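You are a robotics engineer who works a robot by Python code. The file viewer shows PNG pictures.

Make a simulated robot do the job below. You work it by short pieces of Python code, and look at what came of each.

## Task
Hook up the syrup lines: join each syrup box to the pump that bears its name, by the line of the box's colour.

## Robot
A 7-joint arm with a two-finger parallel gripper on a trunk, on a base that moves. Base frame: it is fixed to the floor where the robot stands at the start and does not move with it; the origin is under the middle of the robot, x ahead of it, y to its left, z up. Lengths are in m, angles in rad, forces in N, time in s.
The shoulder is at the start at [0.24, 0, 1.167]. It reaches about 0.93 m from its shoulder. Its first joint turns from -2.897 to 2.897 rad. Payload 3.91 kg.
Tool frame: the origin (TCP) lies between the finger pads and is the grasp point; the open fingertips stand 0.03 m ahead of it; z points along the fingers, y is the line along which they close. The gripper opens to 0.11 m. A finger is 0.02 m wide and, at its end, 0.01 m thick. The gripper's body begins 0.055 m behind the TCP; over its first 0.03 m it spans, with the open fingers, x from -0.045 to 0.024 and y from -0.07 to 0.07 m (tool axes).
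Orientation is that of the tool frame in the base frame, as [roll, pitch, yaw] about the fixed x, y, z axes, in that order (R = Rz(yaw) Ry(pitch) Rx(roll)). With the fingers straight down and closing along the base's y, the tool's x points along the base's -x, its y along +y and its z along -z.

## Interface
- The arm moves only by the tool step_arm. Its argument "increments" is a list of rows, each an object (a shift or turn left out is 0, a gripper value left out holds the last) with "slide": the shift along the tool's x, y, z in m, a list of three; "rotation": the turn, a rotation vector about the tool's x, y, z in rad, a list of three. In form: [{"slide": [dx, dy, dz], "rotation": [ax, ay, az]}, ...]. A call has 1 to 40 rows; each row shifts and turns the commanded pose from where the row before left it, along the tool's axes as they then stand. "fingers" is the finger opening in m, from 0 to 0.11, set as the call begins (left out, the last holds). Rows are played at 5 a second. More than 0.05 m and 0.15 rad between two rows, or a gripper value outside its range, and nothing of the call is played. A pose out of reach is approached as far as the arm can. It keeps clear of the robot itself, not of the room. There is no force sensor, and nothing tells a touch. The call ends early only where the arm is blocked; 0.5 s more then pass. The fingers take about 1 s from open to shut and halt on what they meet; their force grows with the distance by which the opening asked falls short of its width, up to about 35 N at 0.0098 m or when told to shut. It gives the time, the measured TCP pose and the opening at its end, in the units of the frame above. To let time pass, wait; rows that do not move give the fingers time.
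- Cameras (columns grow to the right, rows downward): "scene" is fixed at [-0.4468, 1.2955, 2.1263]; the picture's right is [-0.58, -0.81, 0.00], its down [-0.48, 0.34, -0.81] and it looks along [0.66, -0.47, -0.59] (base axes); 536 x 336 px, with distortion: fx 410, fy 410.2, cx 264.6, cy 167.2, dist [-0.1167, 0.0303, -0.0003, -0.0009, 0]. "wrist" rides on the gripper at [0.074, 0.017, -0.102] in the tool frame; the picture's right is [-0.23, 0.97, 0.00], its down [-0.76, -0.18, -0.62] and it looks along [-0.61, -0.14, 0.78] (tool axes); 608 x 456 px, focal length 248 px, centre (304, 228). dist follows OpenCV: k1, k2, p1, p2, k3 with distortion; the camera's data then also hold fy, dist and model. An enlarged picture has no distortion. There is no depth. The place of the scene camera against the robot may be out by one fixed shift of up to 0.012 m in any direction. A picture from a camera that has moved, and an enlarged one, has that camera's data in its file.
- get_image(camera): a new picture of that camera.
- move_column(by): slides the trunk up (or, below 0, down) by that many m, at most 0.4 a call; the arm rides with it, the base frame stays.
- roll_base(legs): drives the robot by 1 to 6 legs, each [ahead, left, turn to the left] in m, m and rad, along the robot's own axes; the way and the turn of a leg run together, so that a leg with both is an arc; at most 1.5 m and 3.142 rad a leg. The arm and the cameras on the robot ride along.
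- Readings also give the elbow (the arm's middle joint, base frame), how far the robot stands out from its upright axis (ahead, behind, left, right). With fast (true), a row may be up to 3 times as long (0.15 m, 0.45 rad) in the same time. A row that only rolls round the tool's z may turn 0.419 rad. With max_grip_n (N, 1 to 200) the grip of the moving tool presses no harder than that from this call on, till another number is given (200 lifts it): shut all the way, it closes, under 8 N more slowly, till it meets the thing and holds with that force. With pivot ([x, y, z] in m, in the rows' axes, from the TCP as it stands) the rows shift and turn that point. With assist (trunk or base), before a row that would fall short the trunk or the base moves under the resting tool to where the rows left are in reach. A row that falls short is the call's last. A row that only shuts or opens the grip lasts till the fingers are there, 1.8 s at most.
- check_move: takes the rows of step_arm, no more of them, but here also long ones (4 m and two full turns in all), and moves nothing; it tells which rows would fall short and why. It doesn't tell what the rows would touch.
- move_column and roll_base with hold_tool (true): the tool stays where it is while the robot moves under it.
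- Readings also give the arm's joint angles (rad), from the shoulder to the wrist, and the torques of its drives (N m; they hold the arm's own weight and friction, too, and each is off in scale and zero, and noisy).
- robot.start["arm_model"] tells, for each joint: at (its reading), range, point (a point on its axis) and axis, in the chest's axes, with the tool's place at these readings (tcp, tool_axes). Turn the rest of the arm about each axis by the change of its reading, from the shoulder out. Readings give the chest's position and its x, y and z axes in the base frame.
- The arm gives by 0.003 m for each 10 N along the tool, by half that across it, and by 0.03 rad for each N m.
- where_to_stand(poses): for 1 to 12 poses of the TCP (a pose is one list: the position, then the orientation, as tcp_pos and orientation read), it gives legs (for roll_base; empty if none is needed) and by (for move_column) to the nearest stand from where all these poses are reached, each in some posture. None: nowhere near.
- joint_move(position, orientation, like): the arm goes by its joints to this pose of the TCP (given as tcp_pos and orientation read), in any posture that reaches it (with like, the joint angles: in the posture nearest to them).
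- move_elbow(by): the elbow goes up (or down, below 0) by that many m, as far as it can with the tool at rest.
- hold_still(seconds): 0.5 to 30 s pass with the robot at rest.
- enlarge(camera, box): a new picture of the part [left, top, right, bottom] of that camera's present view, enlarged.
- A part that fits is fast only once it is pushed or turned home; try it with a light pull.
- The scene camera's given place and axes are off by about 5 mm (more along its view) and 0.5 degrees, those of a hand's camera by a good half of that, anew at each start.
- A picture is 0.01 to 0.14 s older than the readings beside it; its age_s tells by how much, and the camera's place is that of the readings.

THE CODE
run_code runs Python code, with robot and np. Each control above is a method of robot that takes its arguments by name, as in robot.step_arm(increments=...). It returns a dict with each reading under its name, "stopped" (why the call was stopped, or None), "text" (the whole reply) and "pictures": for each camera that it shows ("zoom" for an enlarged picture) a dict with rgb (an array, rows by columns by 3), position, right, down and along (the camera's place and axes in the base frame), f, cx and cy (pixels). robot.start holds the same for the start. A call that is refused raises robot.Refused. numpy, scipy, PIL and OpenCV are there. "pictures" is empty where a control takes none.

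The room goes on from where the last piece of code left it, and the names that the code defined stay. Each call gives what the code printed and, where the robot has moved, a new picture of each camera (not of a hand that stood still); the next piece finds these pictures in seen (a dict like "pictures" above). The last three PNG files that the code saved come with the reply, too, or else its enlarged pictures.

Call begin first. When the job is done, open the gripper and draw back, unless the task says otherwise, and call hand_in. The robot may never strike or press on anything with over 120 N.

Request:
begin()

```text
The code runs in /workdir/runs/start0.
time: 0.0
tcp_pos: [0.5984, -0.2136, 0.9992]
orientation: [3.141, 0.0, -3.14]
finger_gap: 0.1101
joint angles: [-0.49, 1.421, 1.379, 2.103, -1.536, -1.812, -1.595]
joint torques: [0.11, 13.6, -9.09, 0.4, 0.01, 0.18, -0.08]
elbow: [0.5698, 0.1384, 1.1202]
trunk travel left (down, up): [-0.682, 0.0]
robot x, y, heading: [-0.0009, 0.0026, 0.001]
stands out: [0.654, 0.34, 0.34, 0.34]
chest position: [0.1381, 0.0002, 1.1665]
chest axes: [[1.0, 0.0, 0.0], [0.0, 1.0, 0.0], [0.0, 0.0, 1.0]]
at 0 s; pictures: scene, wrist
```

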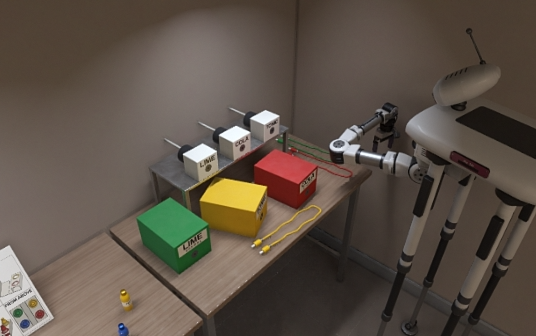

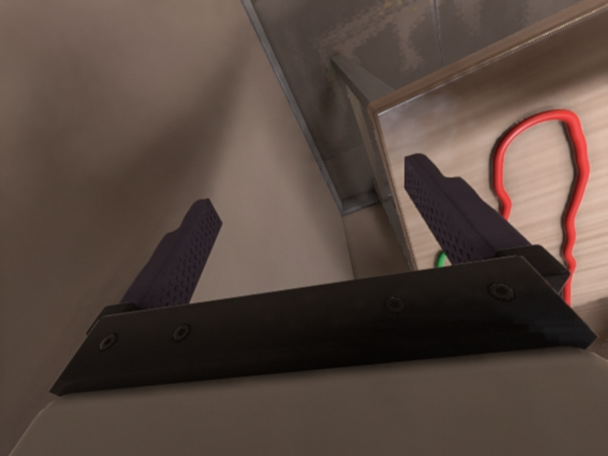

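```python
import json
print({k:v for k,v in robot.start.items() if k not in ('pictures','text')})
from PIL import Image
def save(p,name,scale=1):
    im=Image.fromarray(np.asarray(p['rgb']).astype(np.uint8))
    if scale!=1: im=im.resize((int(im.width*scale),int(im.height*scale)),Image.LANCZOS)
    im.save(name)
for k,p in robot.start['pictures'].items():
    print(k,{a:b for a,b in p.items() if a!='rgb'})
r=robot.enlarge(camera='scene',box=[130,90,380,290])
z0=r['pictures']['zoom']
print({a:b for a,b in z0.items() if a!='rgb'}, z0['rgb'].shape)
r=robot.enlarge(camera='scene',box=[170,100,300,190])
z1=r['pictures']['zoom']
r=robot.enlarge(camera='scene',box=[260,125,370,215])
z2=r['pictures']['zoom']
```

```text
{'stopped': None, 'time': 0.0, 'tcp_pos': [0.5984, -0.2136, 0.9992], 'orientation': [3.141, 0.0, -3.14], 'finger_gap': 0.1101, 'joint angles': [-0.49, 1.421, 1.379, 2.103, -1.536, -1.812, -1.595], 'joint torques': [0.11, 13.6, -9.09, 0.4, 0.01, 0.18, -0.08], 'elbow': [0.5698, 0.1384, 1.1202], 'trunk travel left (down, up)': [-0.682, 0.0], 'robot x, y, heading': [-0.0009, 0.0026, 0.001], 'stands out': [0.654, 0.34, 0.34, 0.34], 'chest position': [0.1381, 0.0002, 1.1665], 'chest axes': [[1.0, 0.0, 0.0], [0.0, 1.0, 0.0], [0.0, 0.0, 1.0]], 'arm_model': {'at': [-0.49114, 1.42035, 1.37968, 2.10382, -1.53659, -1.8113, -1.59523], 'range': [[-2.86234, 2.86234], [-1.15192, 2.16421], [-2.56563, 2.56563], [0.03491, 2.56563], [-2.86234, 2.86234], [-2.00713, 2.00713], [-3.00197, 3.00197]], 'point': [[0.1, 0.0, 0.1], [0.1, 0.0, 0.0], [0.1942, 0.0504, -0.0162], [0.4311, 0.1378, -0.0473], [0.4637, 0.0248, -0.0211], [0.4582, -0.2129, 0.0371], [0.4581, -0.2129, -0.0329]], 'axis': [[0.0, 0.0, -1.0], [0.4716, -0.8818, 0.0], [0.8719, 0.4663, -0.1499], [-0.0402, -0.237, -0.9707], [-0.0227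, -0.971, 0.238], [-0.9997, 0.0235, 0.0004], [-0.0004, 0.0001, -1.0]], 'slides': [False, False, False, False, False, False, False], 'tcp': [0.4581, -0.2129, -0.1679], 'tool_axes': [[-1.0, -0.001, 0.0004], [-0.001, 1.0, 0.0001], [-0.0004, 0.0001, -1.0]]}}
scene {'position': array([-0.4468,  1.2955,  2.1263]), 'right': array([-0.5825, -0.8128,  0.    ]), 'down': array([-0.4783,  0.3427, -0.8086]), 'along': array([ 0.6572, -0.471 , -0.5884]), 'f': 410.0, 'cx': 264.6, 'cy': 167.2, 'fy': 410.2, 'dist': array([-0.1167,  0.0303, -0.0003, -0.0009,  0.    ]), 'model': 'radial', 'age_s': 0.035}
wrist {'position': array([ 0.5249, -0.1962,  1.1024]), 'right': array([ 2.251e-01,  9.744e-01, -8.000e-04]), 'down': array([ 0.7631, -0.1758,  0.6219]), 'along': array([ 0.6059, -0.1406, -0.7831]), 'f': 248.5, 'cx': 304.0, 'cy': 228.0, 'age_s': 0.017}
{'position': array([-0.4468,  1.2955,  2.1263]), 'right': array([-0.5825, -0.8128,  0.    ]), 'down': array([-0.4783,  0.3427, -0.8086]), 'along': array([ 0.6572, -0.471 , -0.5884]), 'f': 667.0, 'cx': 283.9, 'cy': 127.4, 'age_s': 0.035} (332, 536, 3)
at 0 s; pictures: 002_zoom.png, 003_zoom.png, 004_zoom.png
```

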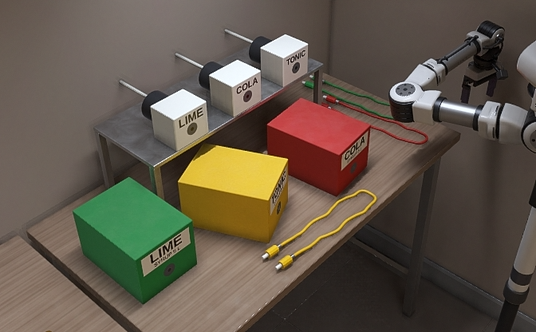

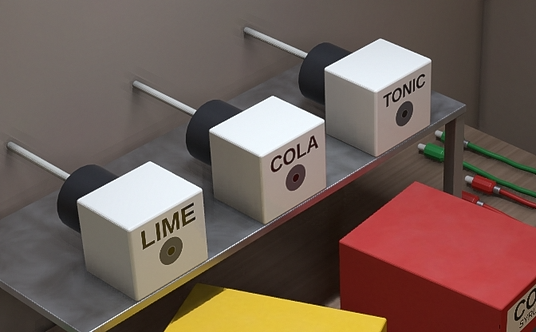

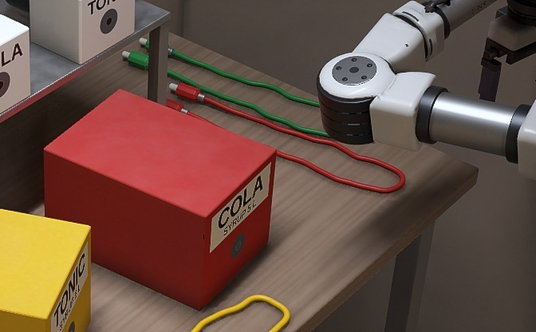

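```python
r=robot.enlarge(camera='scene',box=[0,230,150,336])
z3=r['pictures']['zoom']
r=robot.enlarge(camera='scene',box=[235,195,330,260])
z4=r['pictures']['zoom']
r=robot.enlarge(camera='scene',box=[135,190,235,280])
z5=r['pictures']['zoom']
```

```text
at 0 s; pictures: 005_zoom.png, 006_zoom.png, 007_zoom.png
```

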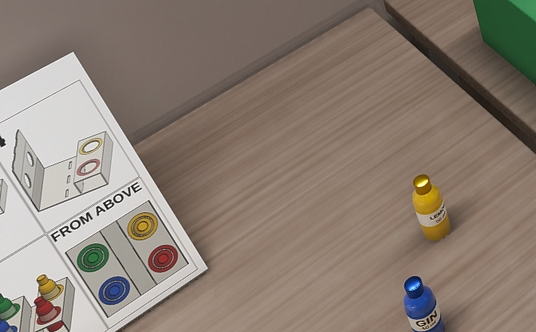

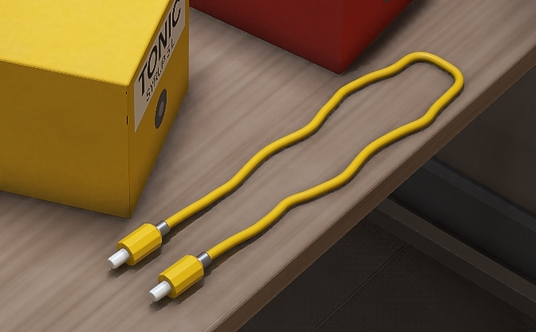

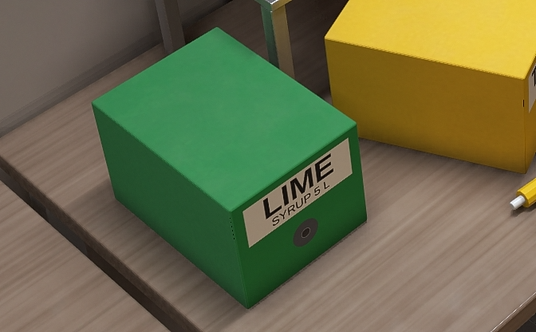

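```python
import cv2
from scipy.spatial.transform import Rotation as Rot
np.set_printoptions(precision=4,suppress=True)
def ray(p,u,v):
    f=p['f']; fy=p.get('fy',f)
    if 'dist' in p and p['dist'] is not None:
        K=np.array([[f,0,p['cx']],[0,fy,p['cy']],[0,0,1.]])
        x,y=cv2.undistortPoints(np.array([[[u,v]]],float),K,np.array(p['dist'],float))[0,0]
    else:
        x=(u-p['cx'])/f; y=(v-p['cy'])/fy
    d=np.array(p['right'])*x+np.array(p['down'])*y+np.array(p['along'])
    return np.array(p['position'],float), d/np.linalg.norm(d)
def proj(p,P):
    d=np.array(P,float)-np.array(p['position'])
    x,y,z=d@np.array(p['right']),d@np.array(p['down']),d@np.array(p['along'])
    x/=z;y/=z
    if 'dist' in p and p['dist'] is not None:
        k1,k2,p1,p2,k3=p['dist']; r2=x*x+y*y; s=1+k1*r2+k2*r2*r2+k3*r2**3
        x,y=x*s+2*p1*x*y+p2*(r2+2*x*x), y*s+p1*(r2+2*y*y)+2*p2*x*y
    return np.array([p['cx']+p['f']*x,p['cy']+p.get('fy',p['f'])*y])
def onz(p,u,v,z):
    o,d=ray(p,u,v); return o+d*(z-o[2])/d[2]
def onplane(p,u,v,P0,n):
    o,d=ray(p,u,v); n=np.array(n,float); return o+d*((np.array(P0)-o)@n)/(d@n)
def tri(obs):
    A=np.zeros((3,3));b=np.zeros(3);rs=[]
    for p,u,v in obs:
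        o,d=ray(p,u,v);M=np.eye(3)-np.outer(d,d);A+=M;b+=M@o;rs.append((o,M))
    X=np.linalg.solve(A,b)
    return X,[round(float(np.linalg.norm(M@(X-o))),4) for o,M in rs]
S0=robot.start['pictures']['scene'];W0=robot.start['pictures']['wrist']
print(tri([(z2,477,166),(W0,371,104)]))
print(tri([(z2,403,182),(W0,545,116)]))
for z in (0.72,0.75,0.78):
    print(z)
    for n,(p,u,v) in dict(corner=(z2,477,166),yp1=(z4,140,243),yp2=(z4,182,276),yloop=(z4,440,65),lime_fl=(z5,248,307),lime_fr=(z5,367,221),lime_bl=(z5,117,199),ton_fl=(z4,131,217),cola_fl=(z2,200,311),cola_fr=(z2,268,246),tbl=(z0,27,232),tfl=(S0,207,317)).items():
        print(' ',n,onz(p,u,v,z))
```

```text
(array([ 0.5961, -0.147 ,  0.8719]), [0.0115, 0.0115])
(array([ 0.625 , -0.0163,  0.8882]), [0.0032, 0.0032])
0.72
  corner [ 0.737  -0.3213  0.72  ]
  yp1 [0.6556 0.5468 0.72  ]
  yp2 [0.6002 0.539  0.72  ]
  yloop [0.6793 0.1586 0.72  ]
  lime_fl [0.7    0.9286 0.72  ]
  lime_fr [0.7361 0.7461 0.72  ]
  lime_bl [0.956  0.9886 0.72  ]
  ton_fl [0.6876 0.5348 0.72  ]
  cola_fl [0.7277 0.2506 0.72  ]
  cola_fr [0.7798 0.0789 0.72  ]
  tbl [1.1391 1.0906 0.72  ]
  tfl [0.4431 0.9357 0.72  ]
0.75
  corner [ 0.7118 -0.2868  0.75  ]
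  yp1 [0.6321 0.5627 0.75  ]
  yp2 [0.5779 0.5551 0.75  ]
  yloop [0.6552 0.1828 0.75  ]
  lime_fl [0.6755 0.9365 0.75  ]
  lime_fr [0.7108 0.7578 0.75  ]
  lime_bl [0.926  0.9952 0.75  ]
  ton_fl [0.6634 0.551  0.75  ]
  cola_fl [0.7026 0.2729 0.75  ]
  cola_fr [0.7536 0.1048 0.75  ]
  tbl [1.1053 1.095  0.75  ]
  tfl [0.4241 0.9434 0.75  ]
0.78
  corner [ 0.6865 -0.2523  0.78  ]
  yp1 [0.6086 0.5787 0.78  ]
  yp2 [0.5556 0.5712 0.78  ]
  yloop [0.6312 0.2071 0.78  ]
  lime_fl [0.6511 0.9443 0.78  ]
  lime_fr [0.6856 0.7695 0.78  ]
  lime_bl [0.8961 1.0017 0.78  ]
  ton_fl [0.6392 0.5673 0.78  ]
  cola_fl [0.6775 0.2952 0.78  ]
  cola_fr [0.7274 0.1308 0.78  ]
  tbl [1.0714 1.0994 0.78  ]
  tfl [0.4051 0.9511 0.78  ]
at 0 s; pictures: none, as the robot has not moved
```

```python
z=0.875
for n,(p,u,v) in dict(corner=(z2,477,166),yp1=(z4,140,243),yp2=(z4,182,276),yloop=(z4,440,65),lime_fl=(z5,248,307),lime_fr=(z5,367,221),lime_bl=(z5,117,199),ton_fl=(z4,131,217),ton_fr=(z4,189,85),ton_bl=(z5,331,138),cola_fl=(z2,200,311),cola_fr=(z2,268,246),tbl=(z0,27,232),tfl=(S0,207,317),g1=(z2,150,47),g2=(z2,138,62),r1=(z2,188,94),r2=(z2,175,107),rloop=(z2,403,182),shelfleg=(z2,152,103),shelfleg2=(z5,285,85),tbr=(z2,165,30)).items():
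    print(' ',n,onz(p,u,v,z))
def vert(p,base,top):
    B=onz(p,*base,z); o,d=ray(p,*top); t=((B[:2]-o[:2])@d[:2])/(d[:2]@d[:2]); return o+d*t
print('lime top',vert(z5,(248,307),(233,211)))
print('shelf top',vert(z2,(152,103),(160,15)))
zs=vert(z2,(152,103),(160,15))[2]
for n,(u,v) in dict(l_fl=(136,300),l_fr=(206,258),c_fl=(264,223),c_fr=(325,187),t_fl=(376,157),t_fr=(430,124),sh_fr=(466,106)).items(): print(n,onz(z1,u,v,zs))
```

```text
corner [ 0.6065 -0.1431  0.875 ]
  yp1 [0.5341 0.6293 0.875 ]
  yp2 [0.4848 0.6223 0.875 ]
  yloop [0.5551 0.2839 0.875 ]
  lime_fl [0.5736 0.9691 0.875 ]
  lime_fr [0.6057 0.8067 0.875 ]
  lime_bl [0.8014 1.0224 0.875 ]
  ton_fl [0.5625 0.6187 0.875 ]
  ton_fr [0.6659 0.4843 0.875 ]
  ton_bl [0.7459 0.7762 0.875 ]
  cola_fl [0.5982 0.3658 0.875 ]
  cola_fr [0.6446 0.213  0.875 ]
  tbl [0.9643 1.1132 0.875 ]
  tfl [0.345  0.9754 0.875 ]
  g1 [1.1241 0.0372 0.875 ]
  g2 [1.1002 0.0793 0.875 ]
  r1 [0.9853 0.0725 0.875 ]
  r2 [0.9694 0.11   0.875 ]
  rloop [ 0.6406 -0.0315  0.875 ]
  shelfleg [0.9977 0.1313 0.875 ]
  shelfleg2 [0.8621 0.778  0.875 ]
  tbr [ 1.1508 -0.0138  0.875 ]
lime top [0.5727 0.9661 1.021 ]
shelf top [0.9931 0.1257 1.0272]
l_fl [0.8622 0.7103 1.0272]
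l_fr [0.8866 0.6    1.0272]
c_fl [0.9086 0.5018 1.0272]
c_fr [0.9318 0.3924 1.0272]
t_fl [0.9523 0.295  1.0272]
t_fr [0.978  0.1833 1.0272]
sh_fr [0.9873 0.1115 1.0272]
at 0 s; pictures: none, as the robot has not moved
```

```python
ST=dict(robot.start)
def upd(r):
    global ST
    ST.update({k:v for k,v in r.items() if k not in('pictures',)})
    if r.get('stopped'): print('STOPPED:',r['stopped'])
    return r
def cur():
    return np.array(ST['tcp_pos'],float), Rot.from_euler('xyz',ST['orientation']).as_matrix()
def RT(yaw,tilt):
    yaw=np.radians(yaw);tilt=np.radians(tilt)
    f=np.array([np.cos(yaw),np.sin(yaw),0]);up=np.array([0,0,1.])
    z=f*np.sin(tilt)-up*np.cos(tilt);x=-f*np.cos(tilt)-up*np.sin(tilt)
    return np.column_stack([x,np.cross(z,x),z])
def eul(R): return Rot.from_matrix(R).as_euler('xyz').tolist()
def mkrows(wps,step=0.03,rstep=0.1,start=None):
    P,R=cur() if start is None else start
    rows=[]
    for P1,R1 in wps:
        P1=np.array(P1,float); R1=R if R1 is None else R1
        rv=Rot.from_matrix(R.T@R1).as_rotvec()
        n=max(1,int(np.ceil(max(np.linalg.norm(P1-P)/step,np.linalg.norm(rv)/rstep))))
        dP=(P1-P)/n;dR=Rot.from_rotvec(rv/n).as_matrix()
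        for i in range(n):
            rows.append({'slide':(R.T@dP).tolist(),'rotation':(rv/n).tolist()}); R=R@dR
        P=P1
    return rows
def status():
    P,R=cur()
    yaw=np.degrees(np.arctan2(-R[0,1],R[1,1])); tilt=np.degrees(np.arctan2(-R[2,0],-R[2,2]))
    print('t',ST['time'],'P',P,'yaw %.1f tilt %.1f roll %.1f'%(yaw,tilt,np.degrees(np.arcsin(R[2,1]))),'gap',ST['finger_gap'],'elbow',ST['elbow'],'q',ST['joint angles'],'base',ST['robot x, y, heading'],'chest z',ST['chest position'][2])
def go(wps,step=0.03,rstep=0.1,quiet=False,**kw):
    rows=mkrows(wps,step,rstep)
    for i in range(0,len(rows),40):
        r=upd(robot.step_arm(increments=rows[i:i+40],**kw))
        if r.get('stopped'): print(r['text']); break
    if not quiet: status()
    return r
def chk(wps,start=None):
    rows=mkrows(wps,step=1,rstep=1.5)
    r=robot.check_move(increments=rows); print(r['text']); return r
def pic(cam='wrist'):
    return robot.get_image(camera=cam)['pictures'][cam]
def zoom(box,cam='wrist'):
    return robot.enlarge(camera=cam,box=[int(b) for b in box])['pictures']['zoom']
w=[([0.60,-0.2,1.15],RT(0,0)),([0.72,-0.03,1.15],RT(13,0))]
chk(w)
r=go(w)
print(r['text'])
```

```text
every row is in reach
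t 3.2 P [ 0.72   -0.0279  1.1499] yaw 13.0 tilt 0.1 roll -0.0 gap 0.1101 elbow [0.4925, 0.2397, 1.2674] q [-0.853, 1.819, 1.292, 1.751, -1.871, -1.792, -1.192] base [-0.0009, 0.0026, 0.001] chest z 1.1668
time: 3.2
tcp_pos: [0.72, -0.0279, 1.1499]
orientation: [3.142, 0.001, -2.915]
finger_gap: 0.1101
joint angles: [-0.853, 1.819, 1.292, 1.751, -1.871, -1.792, -1.192]
joint torques: [0.24, 14.39, -8.74, -1.78, -0.12, 0.22, -0.03]
elbow: [0.4925, 0.2397, 1.2674]
joints allow a turn about the tool's z of: [4.189, -1.92]
trunk travel left (down, up): [-0.682, 0.0]
robot x, y, heading: [-0.0009, 0.0026, 0.001]
stands out: [0.77, 0.34, 0.34, 0.34]
chest position: [0.138, 0.0001, 1.1668]
chest axes: [[1.0, 0.0, 0.0001], [0.0, 1.0, 0.0001], [-0.0001, -0.0001, 1.0]]
at 3 s; pictures: scene, wrist
```

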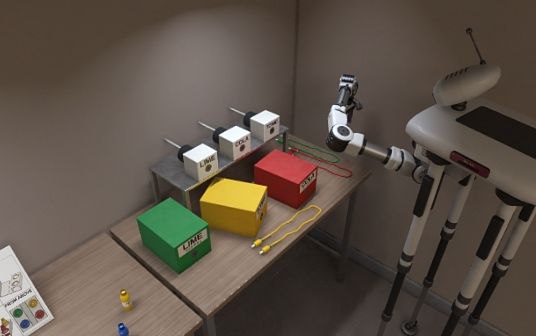

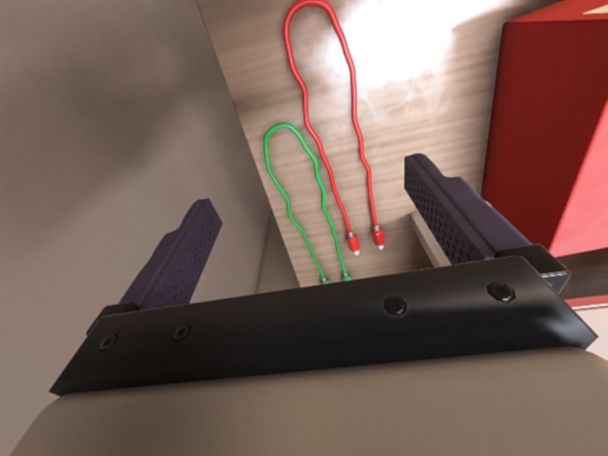

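```python
W1=seen['wrist'];S1=seen['scene']
Z1=zoom([290,200,450,320])
w=[([0.90,0.0,1.10],RT(13,0))]
chk(w)
r=go(w)
W2=pic()
Z2=zoom([220,120,420,270])
```

```text
every row is in reach
t 5.1 P [ 0.8975 -0.0009  1.0985] yaw 12.9 tilt -0.2 roll 0.0 gap 0.1101 elbow [0.5694, 0.1318, 1.2325] q [-0.478, 1.745, 1.463, 0.946, -1.653, -1.763, -0.71] base [-0.0009, 0.0026, 0.001] chest z 1.1667
at 5 s; pictures: scene, wrist, 011_zoom.png, 015_zoom.png
```

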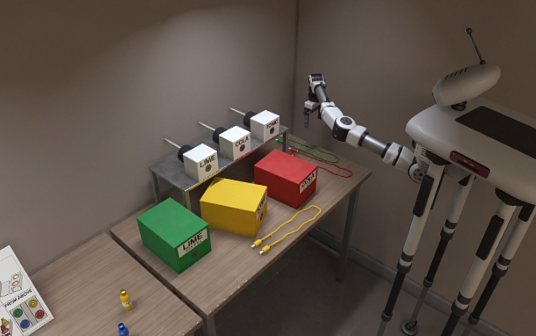

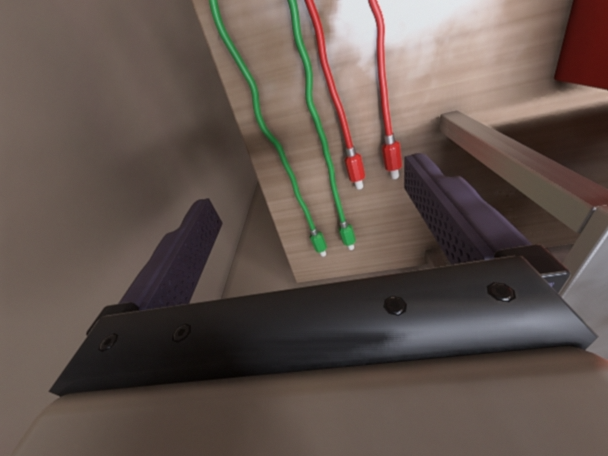

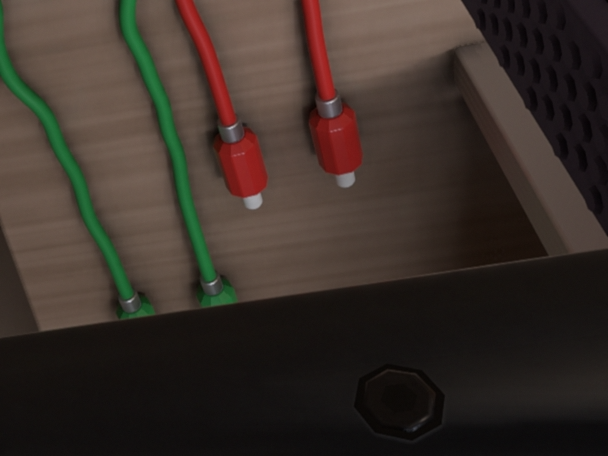

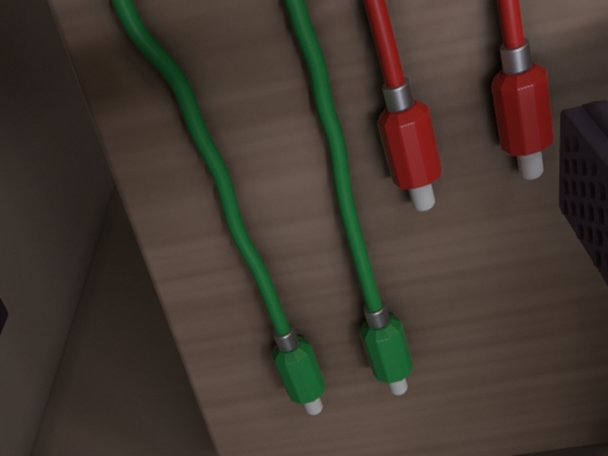

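```python
for n,a,b in [('r1 collar',(231,131),(398,96)),('r2 collar',(329,106),(515,58)),('r1 tip',(253,204),(424,205)),('r2 tip',(346,182),(532,173)),('g1 collar',(130,303),(286,341)),('g2 collar',(211,285),(377,318))]:
    print(n,tri([(Z1,*a),(Z2,*b)]))
print('leg',tri([(Z1,453,53),(W2,441,115)]))
print('cola back-right bottom', tri([(W1,482,195),(W2,555,77)]))
for k in ('position','right','down','along','f','cx','cy'): print(k,Z2[k])
```

```text
r1 collar (array([0.9417, 0.0576, 0.8989]), [0.0007, 0.0007])
r2 collar (array([0.9266, 0.1029, 0.8983]), [0.0008, 0.0008])
r1 tip (array([0.9939, 0.0757, 0.8965]), [0.0006, 0.0006])
r2 tip (array([0.978 , 0.1216, 0.8966]), [0.0006, 0.0006])
g1 collar (array([1.0739, 0.0147, 0.8965]), [0.001, 0.001])
g2 collar (array([1.0611, 0.061 , 0.8939]), [0.0006, 0.0006])
leg (array([0.9011, 0.1593, 0.8907]), [0.0002, 0.0002])
cola back-right bottom (array([0.8634, 0.2727, 0.8882]), [0.0008, 0.0008])
position [ 0.8234 -0.0014  1.2026]
right [ 0.0032  1.     -0.0005]
down [ 0.7841 -0.0023  0.6205]
along [ 0.6205 -0.0023 -0.7841]
f 755.4
cx 255.4
cy 328.3
at 5 s; pictures: none, as the robot has not moved
```

```python
print('floor line',onz(Z2,112,185,0),onz(Z2,35,450,0))
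print('table right edge',onz(Z2,50,0,0.885),onz(Z2,218,455,0.885))
r=go([([0.85,0.0,1.2],RT(13,0)),([0.68,0.0,1.22],RT(0,0))])
r=upd(robot.roll_base(legs=[[-0.1,0.25,0.0],[0,0,0.225]]))
status()
```

```text
floor line [ 1.4518 -0.2571  0.    ] [ 2.1348 -0.5191  0.    ]
table right edge [ 0.9075 -0.0838  0.885 ] [ 1.1746 -0.0258  0.885 ]
t 7.5 P [0.6803 0.0023 1.2192] yaw 0.2 tilt 0.3 roll -0.2 gap 0.1101 elbow [0.4611, 0.2602, 1.2912] q [-0.955, 1.881, 1.133, 1.777, -1.984, -1.904, -0.963] base [-0.0009, 0.0026, 0.001] chest z 1.1667
t 10.9 P [0.564  0.3941 1.22  ] yaw 12.8 tilt 0.1 roll -0.0 gap 0.1101 elbow [0.2947, 0.5951, 1.2904] q [-0.951, 1.883, 1.136, 1.772, -1.984, -1.908, -0.963] base [-0.1004, 0.2425, 0.218] chest z 1.1664
at 11 s; pictures: scene, wrist
```

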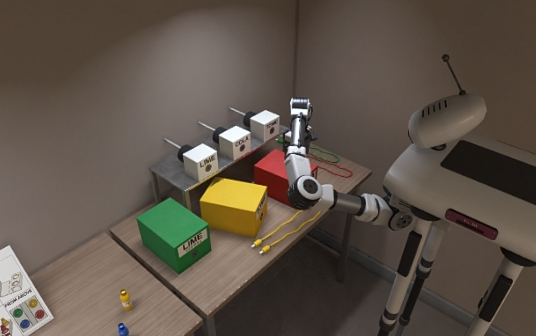

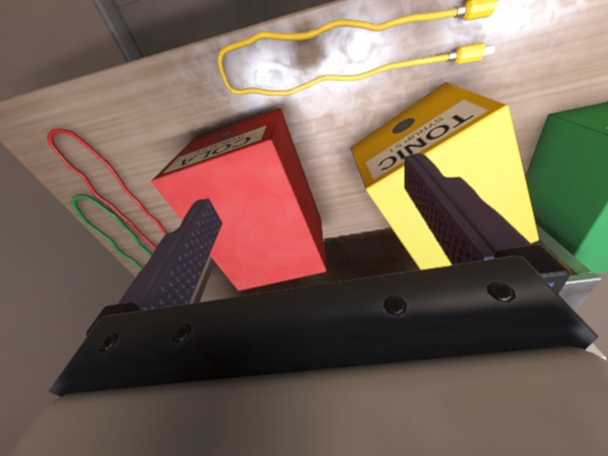

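```python
W3=seen['wrist']
w=[([0.68,0.42,1.16],RT(13,30))]
chk(w); r=go(w)
W4=pic()
```

```text
every row is in reach
t 12.5 P [0.6795 0.4198 1.1576] yaw 13.0 tilt 30.0 roll 0.4 gap 0.1101 elbow [0.3002, 0.6069, 1.2478] q [-0.951, 1.761, 1.271, 1.864, -1.414, -1.494, -0.941] base [-0.1004, 0.2426, 0.22] chest z 1.1683
at 12 s; pictures: scene, wrist
```

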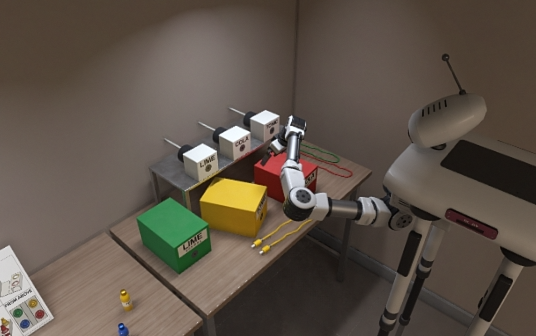

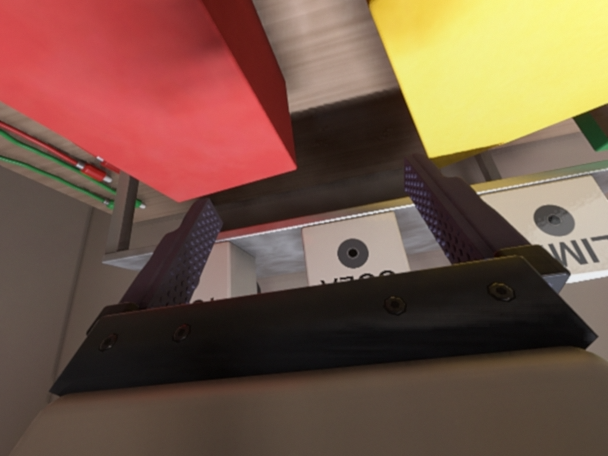

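```python
Z4=zoom([300,205,404,283])
Z4b=zoom([490,170,608,260])
w=[([0.80,0.44,1.12],RT(13,30))]
chk(w); r=go(w)
W5=pic()
X,e=tri([(W4,352,253),(S0,242.0,143.5)]);print(X,e)
c=proj(W5,X);print(c)
Z5=zoom([c[0]-60,c[1]-45,c[0]+60,c[1]+45])
```

```text
every row is in reach
t 14.0 P [0.7999 0.4398 1.1199] yaw 13.0 tilt 30.0 roll -0.1 gap 0.1101 elbow [0.379, 0.5616, 1.22] q [-0.702, 1.71, 1.388, 1.415, -1.332, -1.381, -0.742] base [-0.1004, 0.2426, 0.22] chest z 1.165
[0.8577 0.4851 1.1357] [0.0047, 0.0047]
[367.1211 265.8188]
at 14 s; pictures: scene, wrist, 024_zoom.png, 025_zoom.png, 029_zoom.png
```

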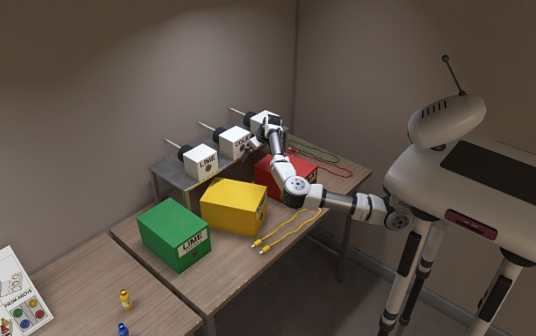

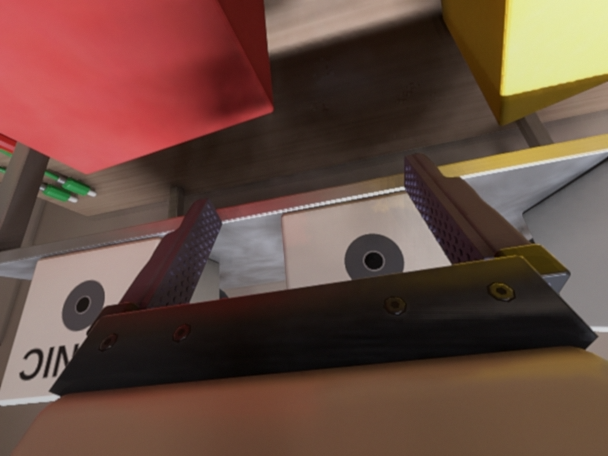

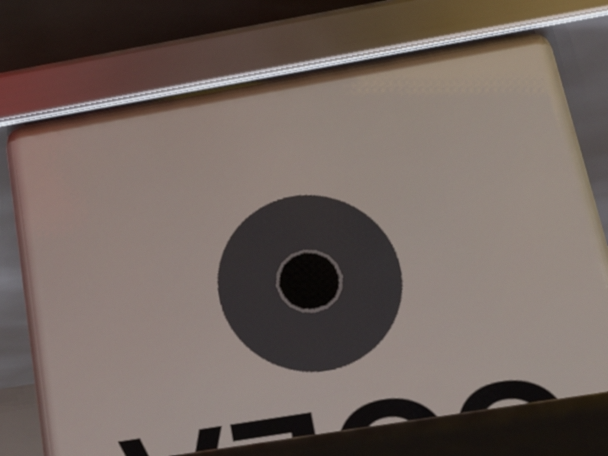

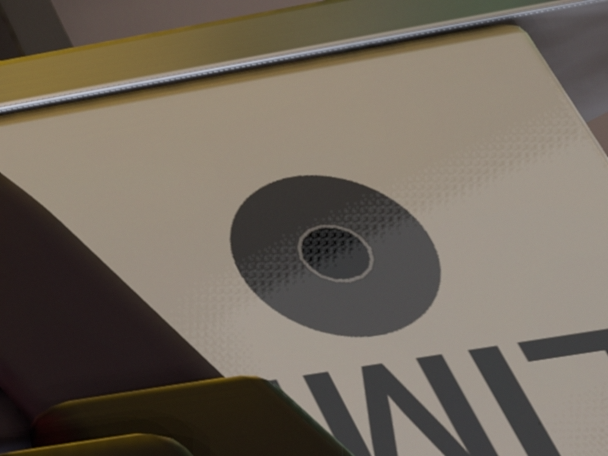

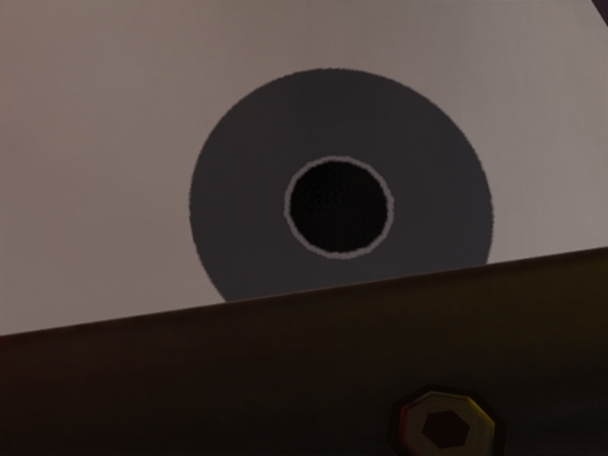

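```python
print('cola pump',tri([(Z4,309.5,281),(Z5,339,207.5)]))
print('cola box back-left top',tri([(W3,326,271),(W4,296,169),(W5,273,111)]))
print('cola box back-right top',tri([(W3,238,291),(W4,178,202),(W5,85,171)]))
print('tonic box back-right top',tri([(W4,429,158),(W5,501,96)]))
Z5t=zoom([40,265,140,340])
w=[([0.80,0.30,1.13],RT(13,40))]
chk(w); r=go(w)
W6=pic()
```

```text
cola pump (array([0.8329, 0.4822, 1.1383]), [0.0, 0.0])
cola box back-left top (array([0.8063, 0.4284, 1.0387]), [0.0018, 0.001, 0.0008])
cola box back-right top (array([0.8604, 0.2703, 1.0358]), [0.0033, 0.0004, 0.0029])
tonic box back-right top (array([0.8077, 0.5914, 1.0358]), [0.001, 0.001])
every row is in reach
t 15.4 P [0.8009 0.302  1.1309] yaw 13.3 tilt 40.1 roll 0.1 gap 0.1101 elbow [0.4136, 0.5173, 1.239] q [-0.546, 1.754, 1.438, 1.6, -1.138, -1.367, -1.114] base [-0.1004, 0.2426, 0.22] chest z 1.1667
at 15 s; pictures: scene, wrist, 031_zoom.png
```

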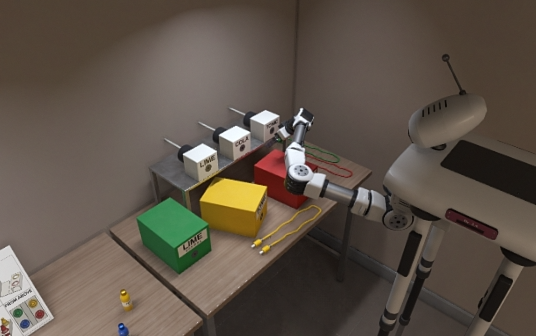

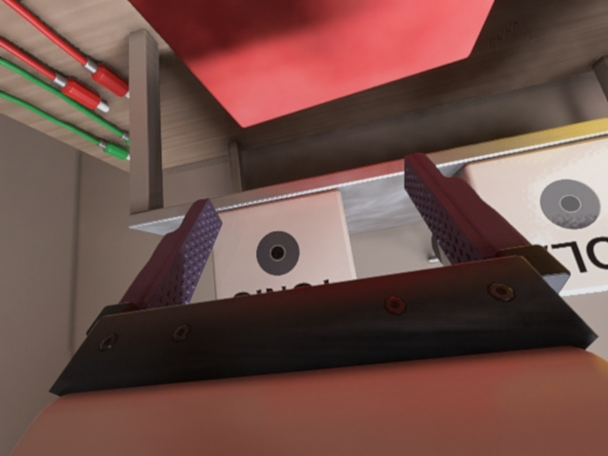

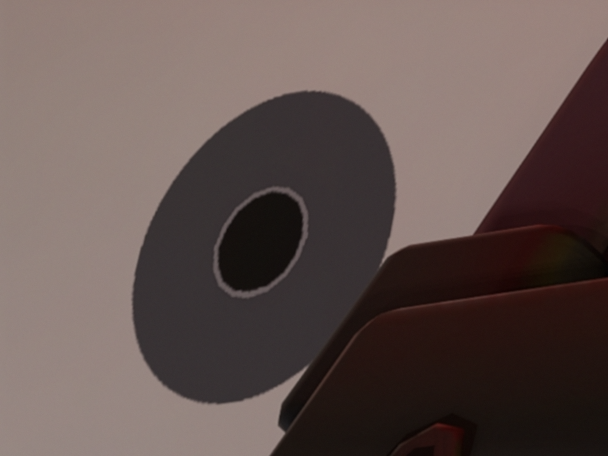

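```python
Z6=zoom([228,215,328,290])
Z6c=zoom([520,165,608,240])
print('cola pump',tri([(Z4,309.5,281),(Z5,339,207.5),(W6,570.5,203)]))
print('tonic pump',tri([(Z5t,261,242),(W6,278,253)]))
print('tonic pump w scene',tri([(Z5t,261,242),(W6,278,253),(z1,404,113)]))
print('lime pump w scene',tri([(Z4b,336,253),(z1,171,251)]))
print('cola w scene',tri([(Z4,309.5,281),(z1,295,178)]))
print('shelf front right top',tri([(W5,0,263),(W6,128,227)]), tri([(W4,103,263),(W6,128,227)]))
```

```text
cola pump (array([0.8239, 0.4796, 1.1402]), [0.0007, 0.0005, 0.0008])
tonic pump (array([0.8675, 0.2842, 1.1399]), [0.0, 0.0])
tonic pump w scene (array([0.8777, 0.2882, 1.1366]), [0.0098, 0.0048, 0.0139])
lime pump w scene (array([0.7939, 0.6916, 1.1348]), [0.0023, 0.0023])
cola w scene (array([0.848 , 0.4891, 1.1295]), [0.0052, 0.0052])
shelf front right top (array([0.9505, 0.1242, 1.0755]), [0.0033, 0.0033]) (array([0.925 , 0.1397, 1.0871]), [0.0004, 0.0004])
at 15 s; pictures: 036_zoom.png, 037_zoom.png
```

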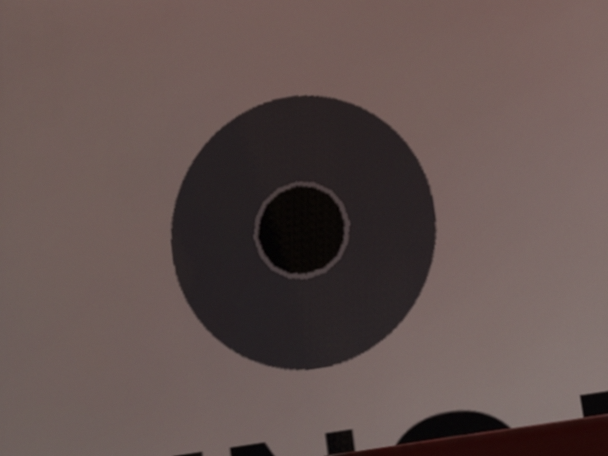

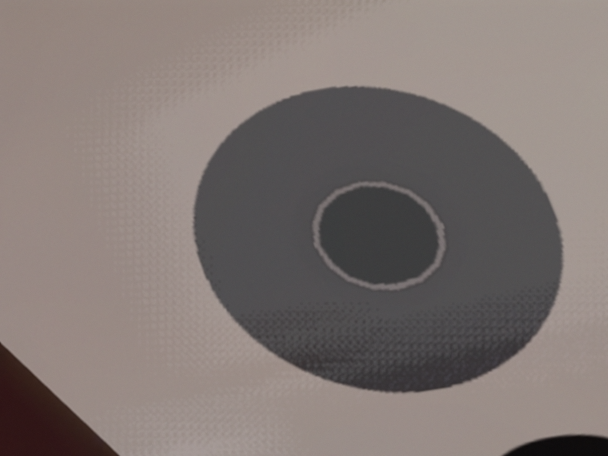

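```python
from scipy.optimize import least_squares
from scipy.ndimage import map_coordinates, gaussian_filter
def projN(p,P):
    d=np.asarray(P,float)-np.array(p['position'])
    z=d@np.array(p['along'])
    return np.stack([p['cx']+p['f']*(d@np.array(p['right']))/z,p['cy']+p['f']*(d@np.array(p['down']))/z],-1)
def circ(C,n,r,N=120):
    n=np.array(n,float);n/=np.linalg.norm(n)
    a=np.cross(n,[0,0,1.]);a/=np.linalg.norm(a);b=np.cross(n,a)
    t=np.linspace(0,2*np.pi,N,endpoint=False)
    return np.array(C)+r*(np.outer(np.cos(t),a)+np.outer(np.sin(t),b))
def nrm(yaw): return np.array([np.cos(np.radians(yaw)),np.sin(np.radians(yaw)),0])
def edges(p,pts,nn,w):
    img=gaussian_filter(np.asarray(p['rgb'],float),(1,1,0))
    s=np.arange(-w,w+.01,0.25)
    Q=pts[:,None,:]+s[None,:,None]*nn[:,None,:]
    V=np.stack([map_coordinates(img[...,c],[Q[...,1],Q[...,0]],order=1,mode='nearest') for c in range(3)],-1)
    G=np.linalg.norm(V[:,4:]-V[:,:-4],axis=-1);k=G.argmax(1)
    g=G[np.arange(len(k)),k]
    E=pts+s[2:-2][k][:,None]*nn
    ok=(g>2.5)&(k>0)&(k<G.shape[1]-1)&(E[:,0]>2)&(E[:,1]>2)&(E[:,0]<img.shape[1]-3)&(E[:,1]<img.shape[0]-3)
    return E,ok
def fitcirc(p,C,yaw,r,free='C',ws=(25,10,4,3)):
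    C=np.array(C,float)
    for w in ws:
        pts=projN(p,circ(C,nrm(yaw),r));t=np.roll(pts,-1,0)-np.roll(pts,1,0);nn=np.stack([t[:,1],-t[:,0]],1);nn/=np.linalg.norm(nn,axis=1)[:,None]
        E,ok=edges(p,pts,nn,w)
        def res(x):
            q=projN(p,circ(x[:3],nrm(x[3] if len(x)>3 else yaw),r)); return ((q-E)*nn).sum(1)[ok]
        x0=np.r_[C,yaw] if free=='Cy' else C
        s=least_squares(res,x0,loss='cauchy',f_scale=max(0.6,w/8),x_scale=[1e-3]*3+[1]*(len(x0)-3))
        C=s.x[:3]
        if free=='Cy': yaw=s.x[3]
    rr=res(s.x)
    return C,yaw,int((np.abs(rr)<1).sum()),float(np.median(np.abs(rr)))
for r_ in (0.0165,):
  for n,p,uv,C in [('c4',Z4,(309.5,281),[0.8239,0.4796,1.1402]),('c5',Z5,(339,207.5),[0.8239,0.4796,1.1402]),('c6',Z6c,(379,236),[0.8239,0.4796,1.1402]),('t5',Z5t,(261,242),[0.8675,0.2842,1.14]),('t6',Z6,(302,230),[0.8675,0.2842,1.14]),('l4',Z4b,(336,253),[0.78,0.675,1.14])]:
    C0=onplane(p,*uv,C,nrm(12.6))
    print(n,C0,fitcirc(p,C0,12.6,r_),fitcirc(p,C0,12.6,r_,'Cy')[1:], np.array(p['position']))
```

```text
c4 [0.8239 0.4798 1.1408] (array([0.8167, 0.4777, 1.1428]), 12.6, 120, 0.24240304113187383) (np.float64(12.084009813446295), 120, 0.23680021714844232) [0.5633 0.4107 1.2113]
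c5 [0.824  0.4792 1.1403] (array([0.8201, 0.4776, 1.1411]), 12.6, 81, 0.24658984036223186) (np.float64(12.397666777343206), 81, 0.24102515052833046) [0.6829 0.4303 1.1723]
c6 [0.8239 0.4797 1.1399] (array([0.8189, 0.4728, 1.1406]), 12.6, 109, 0.2631743443637501) (np.float64(12.136270169645423), 120, 0.25845391743730284) [0.6771 0.2904 1.1635]
t5 [0.8675 0.2842 1.1399] (array([0.8613, 0.2894, 1.141 ]), 12.6, 106, 0.2547005383066548) (np.float64(12.74021786890656), 106, 0.267928909219106) [0.6829 0.4303 1.1723]
t6 [0.8676 0.284  1.1398] (array([0.8602, 0.2841, 1.1407]), 12.6, 120, 0.24889907725207977) (np.float64(13.189680667947188), 120, 0.23421407422936144) [0.6771 0.2904 1.1635]
l4 [0.7804 0.6733 1.1414] (array([0.7755, 0.6666, 1.1431]), 12.6, 120, 0.24548467374902883) (np.float64(12.124095096401264), 120, 0.24548000217794214) [0.5633 0.4107 1.2113]
at 15 s; pictures: none, as the robot has not moved
```

```python
RD=0.017
CMD=list(cur())
def go(wps,step=0.03,rstep=0.1,quiet=False,gain=0.3,**kw):
    global CMD
    rows=mkrows(wps,step,rstep,start=tuple(CMD))
    Pt=np.array(wps[-1][0],float); Rt=CMD[1]
    for _,R_ in wps:
        if R_ is not None: Rt=R_
    bad=False
    for i in range(0,len(rows),40):
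        r=upd(robot.step_arm(increments=rows[i:i+40],**kw))
        if r.get('stopped') or 'short' in r['text']: print(r['text']); bad=True; break
    P,R=cur()
    eP=P-Pt; eR=Rot.from_matrix(R@Rt.T).as_rotvec()
    if bad: CMD=[P,R]
    else: CMD=[Pt+gain*eP, Rot.from_rotvec(gain*eR).as_matrix()@Rt]
    if not quiet: status(); print('   err mm',np.round(eP*1000,1),'deg',np.round(np.degrees(eR),2),'tau',ST['joint torques'])
    return r
def resync():
    global CMD
    CMD=list(cur())
w=[([0.68,0.28,1.16],RT(13,30)),([0.52,0.42,1.16],RT(30,30)),([0.50,0.48,1.03],RT(37,25))]
chk(w); r=go(w)
W7=pic()
Zs=zoom([230,150,340,240],'scene')
```

```text
every row is in reach
t 19.6 P [0.5021 0.4809 1.0323] yaw 36.5 tilt 24.8 roll -0.1 gap 0.1101 elbow [0.1569, 0.6594, 1.1729] q [-1.386, 1.585, 1.386, 2.386, -1.288, -1.613, -1.391] base [-0.1004, 0.2426, 0.22] chest z 1.1603
   err mm [2.1 0.9 2.3] deg [-0.22  0.07 -0.47] tau [0.72, 12.25, -8.63, -0.64, 0.36, 0.18, -0.1]
at 20 s; pictures: scene, wrist, 041_zoom.png
```

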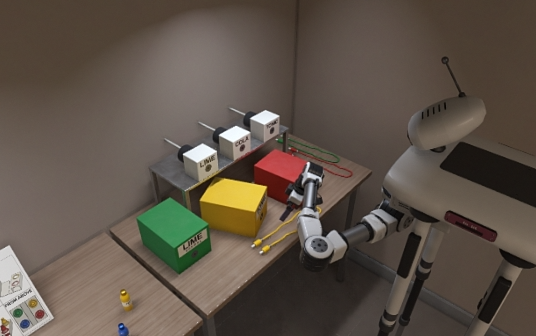

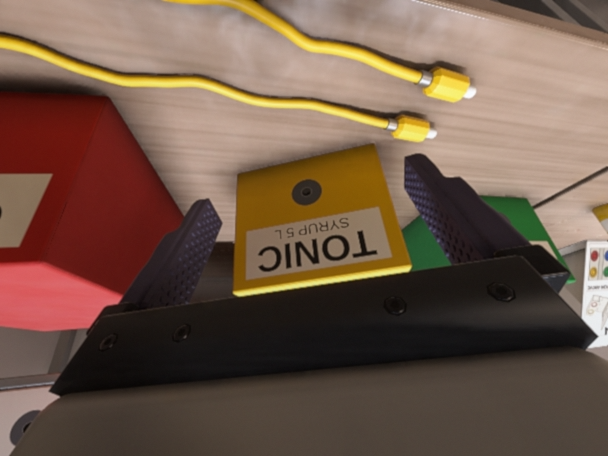

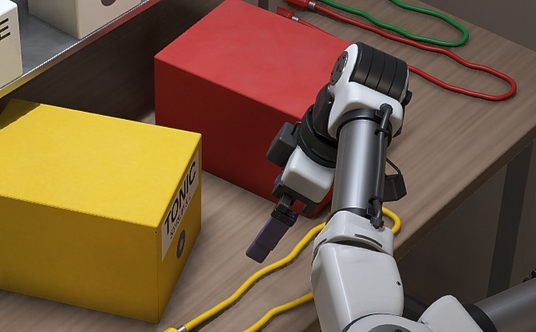

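```python
Z7=zoom([257,155,357,230])
Z7p=zoom([375,55,495,145])
Z7b=zoom([215,135,425,300])
C0=onz(W7,306.5,192,0.935)
print(C0,fitcirc(Z7,C0,37,RD),fitcirc(Z7,C0,37,RD,'Cy'))
```

```text
[0.5983 0.5386 0.935 ] (array([0.5983, 0.5386, 0.9349]), 37, 120, 0.22190788318535914) (array([0.5983, 0.5385, 0.935 ]), np.float64(37.03309693685346), 120, 0.2248558142912893)
at 20 s; pictures: 043_zoom.png, 044_zoom.png, 045_zoom.png
```

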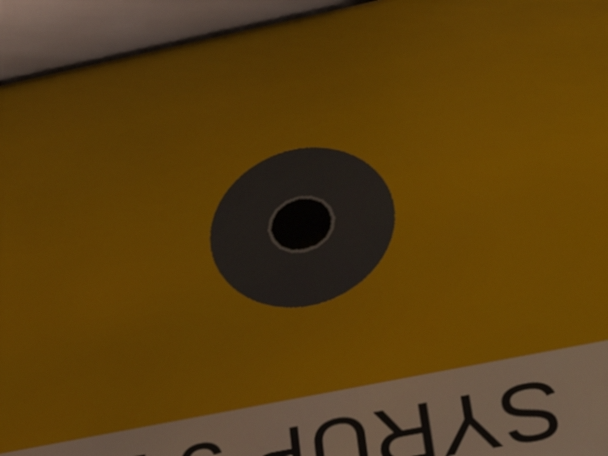

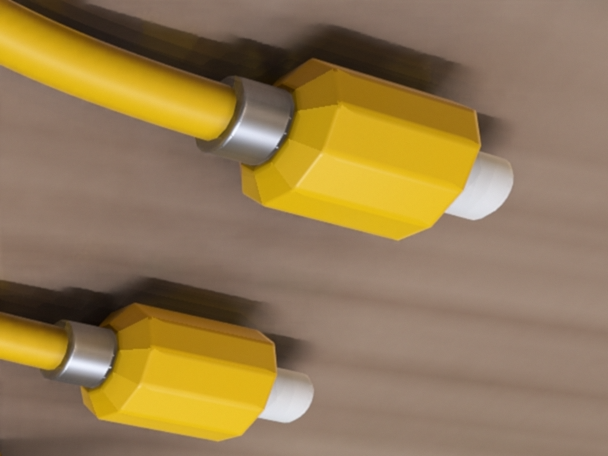

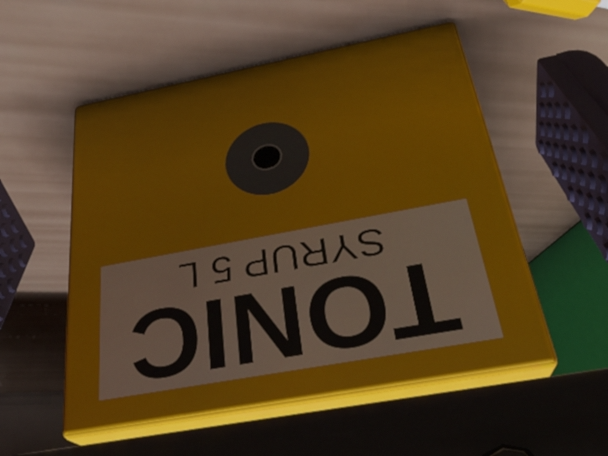

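```python
PT_box=np.array([0.5983,0.5386,0.935])
print('bottom corners',onz(Z7b,77,107,0.885),onz(Z7b,453,24,0.885))
a,b=onz(Z7b,77,107,0.885),onz(Z7b,453,24,0.885);print(np.degrees(np.arctan2(-(b-a)[0],(b-a)[1])),np.linalg.norm(b-a))
for uv in [(77,107),(453,24),(65,435),(556,361)]: print(onplane(Z7b,*uv,PT_box,nrm(37)))
for n,uv in dict(c2=(222,115),t2=(500,188),c1=(60,350),t1=(303,397)).items(): print(n,onz(Z7p,*uv,0.897))
print('table edge',onz(W7,440,2,0.885),onz(W7,600,47,0.885),onz(W3,0,101,0.885),onz(W3,330,2,0.885))
for uv in [(492,5),(460,12),(490,50),(453,55),(222,60)]: print(onz(W3,*uv,0.895))
```

```text
bottom corners [0.6504 0.4735 0.885 ] [0.551 0.608 0.885]
36.452272900947996 0.16719700295378548
[0.6477 0.4731 0.8872]
[0.5484 0.6049 0.8887]
[0.6478 0.4729 1.033 ]
[0.5483 0.6049 1.0333]
c2 [0.4697 0.5866 0.897 ]
t2 [0.4606 0.646  0.897 ]
c1 [0.5168 0.5934 0.897 ]
t1 [0.508  0.6521 0.897 ]
table edge [0.4285 0.5674 0.885 ] [0.3954 0.7258 0.885 ] [ 0.5747 -0.0921  0.885 ] [0.4611 0.4282 0.885 ]
[0.466  0.6353 0.895 ]
[0.4726 0.5969 0.895 ]
[0.5132 0.6544 0.895 ]
[0.5186 0.6047 0.895 ]
[0.5221 0.2767 0.895 ]
at 20 s; pictures: none, as the robot has not moved
```

```python
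ZT=0.886
def obox(front_center,yaw,depth,width,z0,z1):
    f=nrm(yaw);c=np.array([*front_center[:2],0])+f*depth/2;c[2]=(z0+z1)/2
    return (c,np.column_stack([f,[-f[1],f[0],0],[0,0,1]]),np.array([depth/2,width/2,(z1-z0)/2]))
ENV={'tonicbox':obox([0.5983,0.5386],36.8,0.24,0.167,ZT,1.036),
     'colabox':obox([0.611,0.273],18.8,0.24,0.167,ZT,1.036),
     'limebox':obox([0.574,0.876],12,0.24,0.167,ZT,1.036),
     'ptonic':obox([0.8665,0.2842],12.5,0.11,0.11,1.085,1.2),
     'pcola':obox([0.8232,0.479],12.5,0.11,0.11,1.085,1.2),
     'plime':obox([0.780,0.674],12.5,0.11,0.11,1.085,1.2),
     'shelf':obox([0.8232-0.01,0.479-0.002],12.5,0.23,0.72,1.07,1.087),
     'leg1':obox([0.895,0.146],12.5,0.025,0.03,ZT,1.08),
     'leg2':obox([1.08,0.187],12.5,0.025,0.03,ZT,1.08),
     'table':obox([0.4611,0.4282],12.4,0.62,1.3,0.8,ZT)}
def grid(x,y,z,n=(3,5,3)):
    return np.array(np.meshgrid(np.linspace(*x,n[0]),np.linspace(*y,n[1]),np.linspace(*z,n[2]))).reshape(3,-1).T
def gpts(gap):
    return {'fing':np.vstack([grid((-.01,.01),(gap/2,gap/2+.01),(-.055,.03),(2,2,6)),grid((-.01,.01),(-gap/2-.01,-gap/2),(-.055,.03),(2,2,6))]),
            'body':grid((-.045,.024),(-.07,.07),(-.085,-.055),(8,15,3)),
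            'back':np.vstack([grid((-.045,.045),(-.055,.055),(-.25,-.085),(8,9,12)),grid((-.07,-.04),(-.03,.03),(-.15,-.1),(3,5,4))]),
            'cam':grid((.05,.105),(-.02,.055),(-.13,-.08),(4,5,4))}
def clear(P,R,gap=0.05):
    out={}
    for gn,g in gpts(gap).items():
        W=g@R.T+P
        for en,(c,A,h) in ENV.items():
            q=np.abs((W-c)@A)-h
            d=(np.linalg.norm(np.maximum(q,0),axis=1)+np.minimum(q.max(1),0)).min()
            out[(gn,en)]=d
    return out
def pathclear(wps,gap=0.05,thr=0.03,start=None):
    P,R=CMD if start is None else start;best={}
    for P1,R1 in wps:
        P1=np.array(P1,float);R1=R if R1 is None else R1
        rv=Rot.from_matrix(R.T@R1).as_rotvec()
        for s in np.linspace(0,1,12):
            for k,d in clear(P+(P1-P)*s,R@Rot.from_rotvec(rv*s).as_matrix(),gap).items(): best[k]=min(best.get(k,9),d)
        P,R=P1,R1
    print('clear:',{k:round(float(d),3) for k,d in best.items() if d<thr})
TILT=25
def grasp_pose(B,yaw,tilt=TILT,dz=0.022):
    R=RT(yaw,tilt); return np.array(B)-R[:,2]*dz,R
Pg,Rg=grasp_pose([0.465,0.615,0.8985],98.7)
w=[([0.46,0.52,1.06],RT(70,25)),(Pg+[0,0,0.07]-nrm(98.7)*0.02,Rg)]
pathclear(w,0.05); pathclear([(Pg,Rg)],0.05,start=w[-1]); chk(w+[(Pg,Rg)])
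```

```text
clear: {('body', 'tonicbox'): 0.018}
clear: {('fing', 'table'): 0.001, ('body', 'tonicbox'): 0.011, ('back', 'tonicbox'): 0.026}
every row is in reach
at 20 s; pictures: scene, wrist
```

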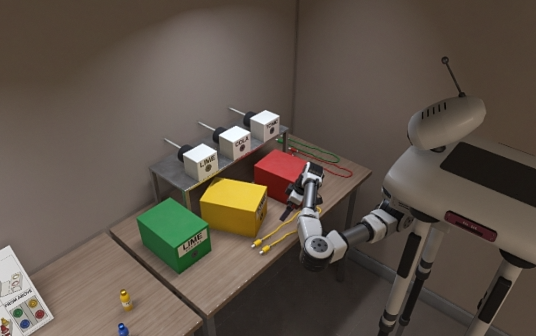

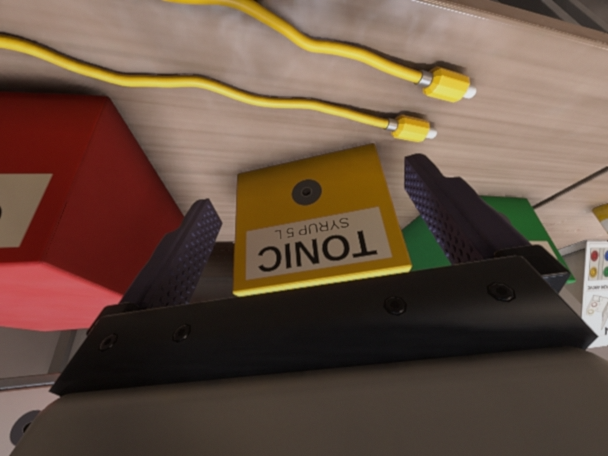

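```python
def zoomat(P,half=50,cam='wrist',ref=None):
    p=ref if ref is not None else pic(cam)
    c=proj(p,P); H,Wd=p['rgb'].shape[:2]; hh=half*H/Wd
    cx=np.clip(c[0],half,Wd-half);cy=np.clip(c[1],hh,H-hh)
    return zoom([cx-half,cy-hh,cx+half,cy+hh],cam)
B=np.array([0.465,0.615,0.8985])
w=[([0.45,0.56,1.02],RT(37,25)),([0.44,0.60,0.97],RT(15,25))]
pathclear(w,0.11); chk(w); go(w)
W8=pic(); Z8=zoomat(B,65,ref=W8)
w=[([0.44,0.58,1.0],RT(55,25)),(Pg+[0,0,0.07]-nrm(98.7)*0.02,Rg)]
pathclear(w,0.11); go(w,fingers=0.045)
W9=pic(); Z9=zoomat(B,50,ref=W9)
```

```text
clear: {}
every row is in reach
t 21.7 P [0.4413 0.6008 0.9691] yaw 14.8 tilt 25.1 roll -0.1 gap 0.1101 elbow [0.0018, 0.6329, 1.117] q [-1.826, 1.429, 1.541, 2.299, -1.271, -1.302, -0.52] base [-0.1004, 0.2426, 0.22] chest z 1.1655
   err mm [ 1.3  0.8 -0.9] deg [-0.06 -0.11 -0.17] tau [0.36, 12.61, -8.86, 1.08, 0.27, 0.47, -0.09]
clear: {('fing', 'tonicbox'): 0.016, ('body', 'tonicbox'): 0.018}
t 25.0 P [0.4699 0.5859 0.9892] yaw 98.8 tilt 25.0 roll 0.0 gap 0.0446 elbow [0.1569, 0.6531, 1.2204] q [-1.377, 1.721, 1.635, 2.155, -1.328, -1.716, -2.267] base [-0.1004, 0.2426, 0.22] chest z 1.1687
   err mm [ 0.5 -0.1  0.8] deg [-0.02  0.03  0.07] tau [0.16, 12.94, -9.05, -1.15, 0.18, -0.21, -0.04]
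at 25 s; pictures: scene, wrist, 051_zoom.png, 054_zoom.png
```

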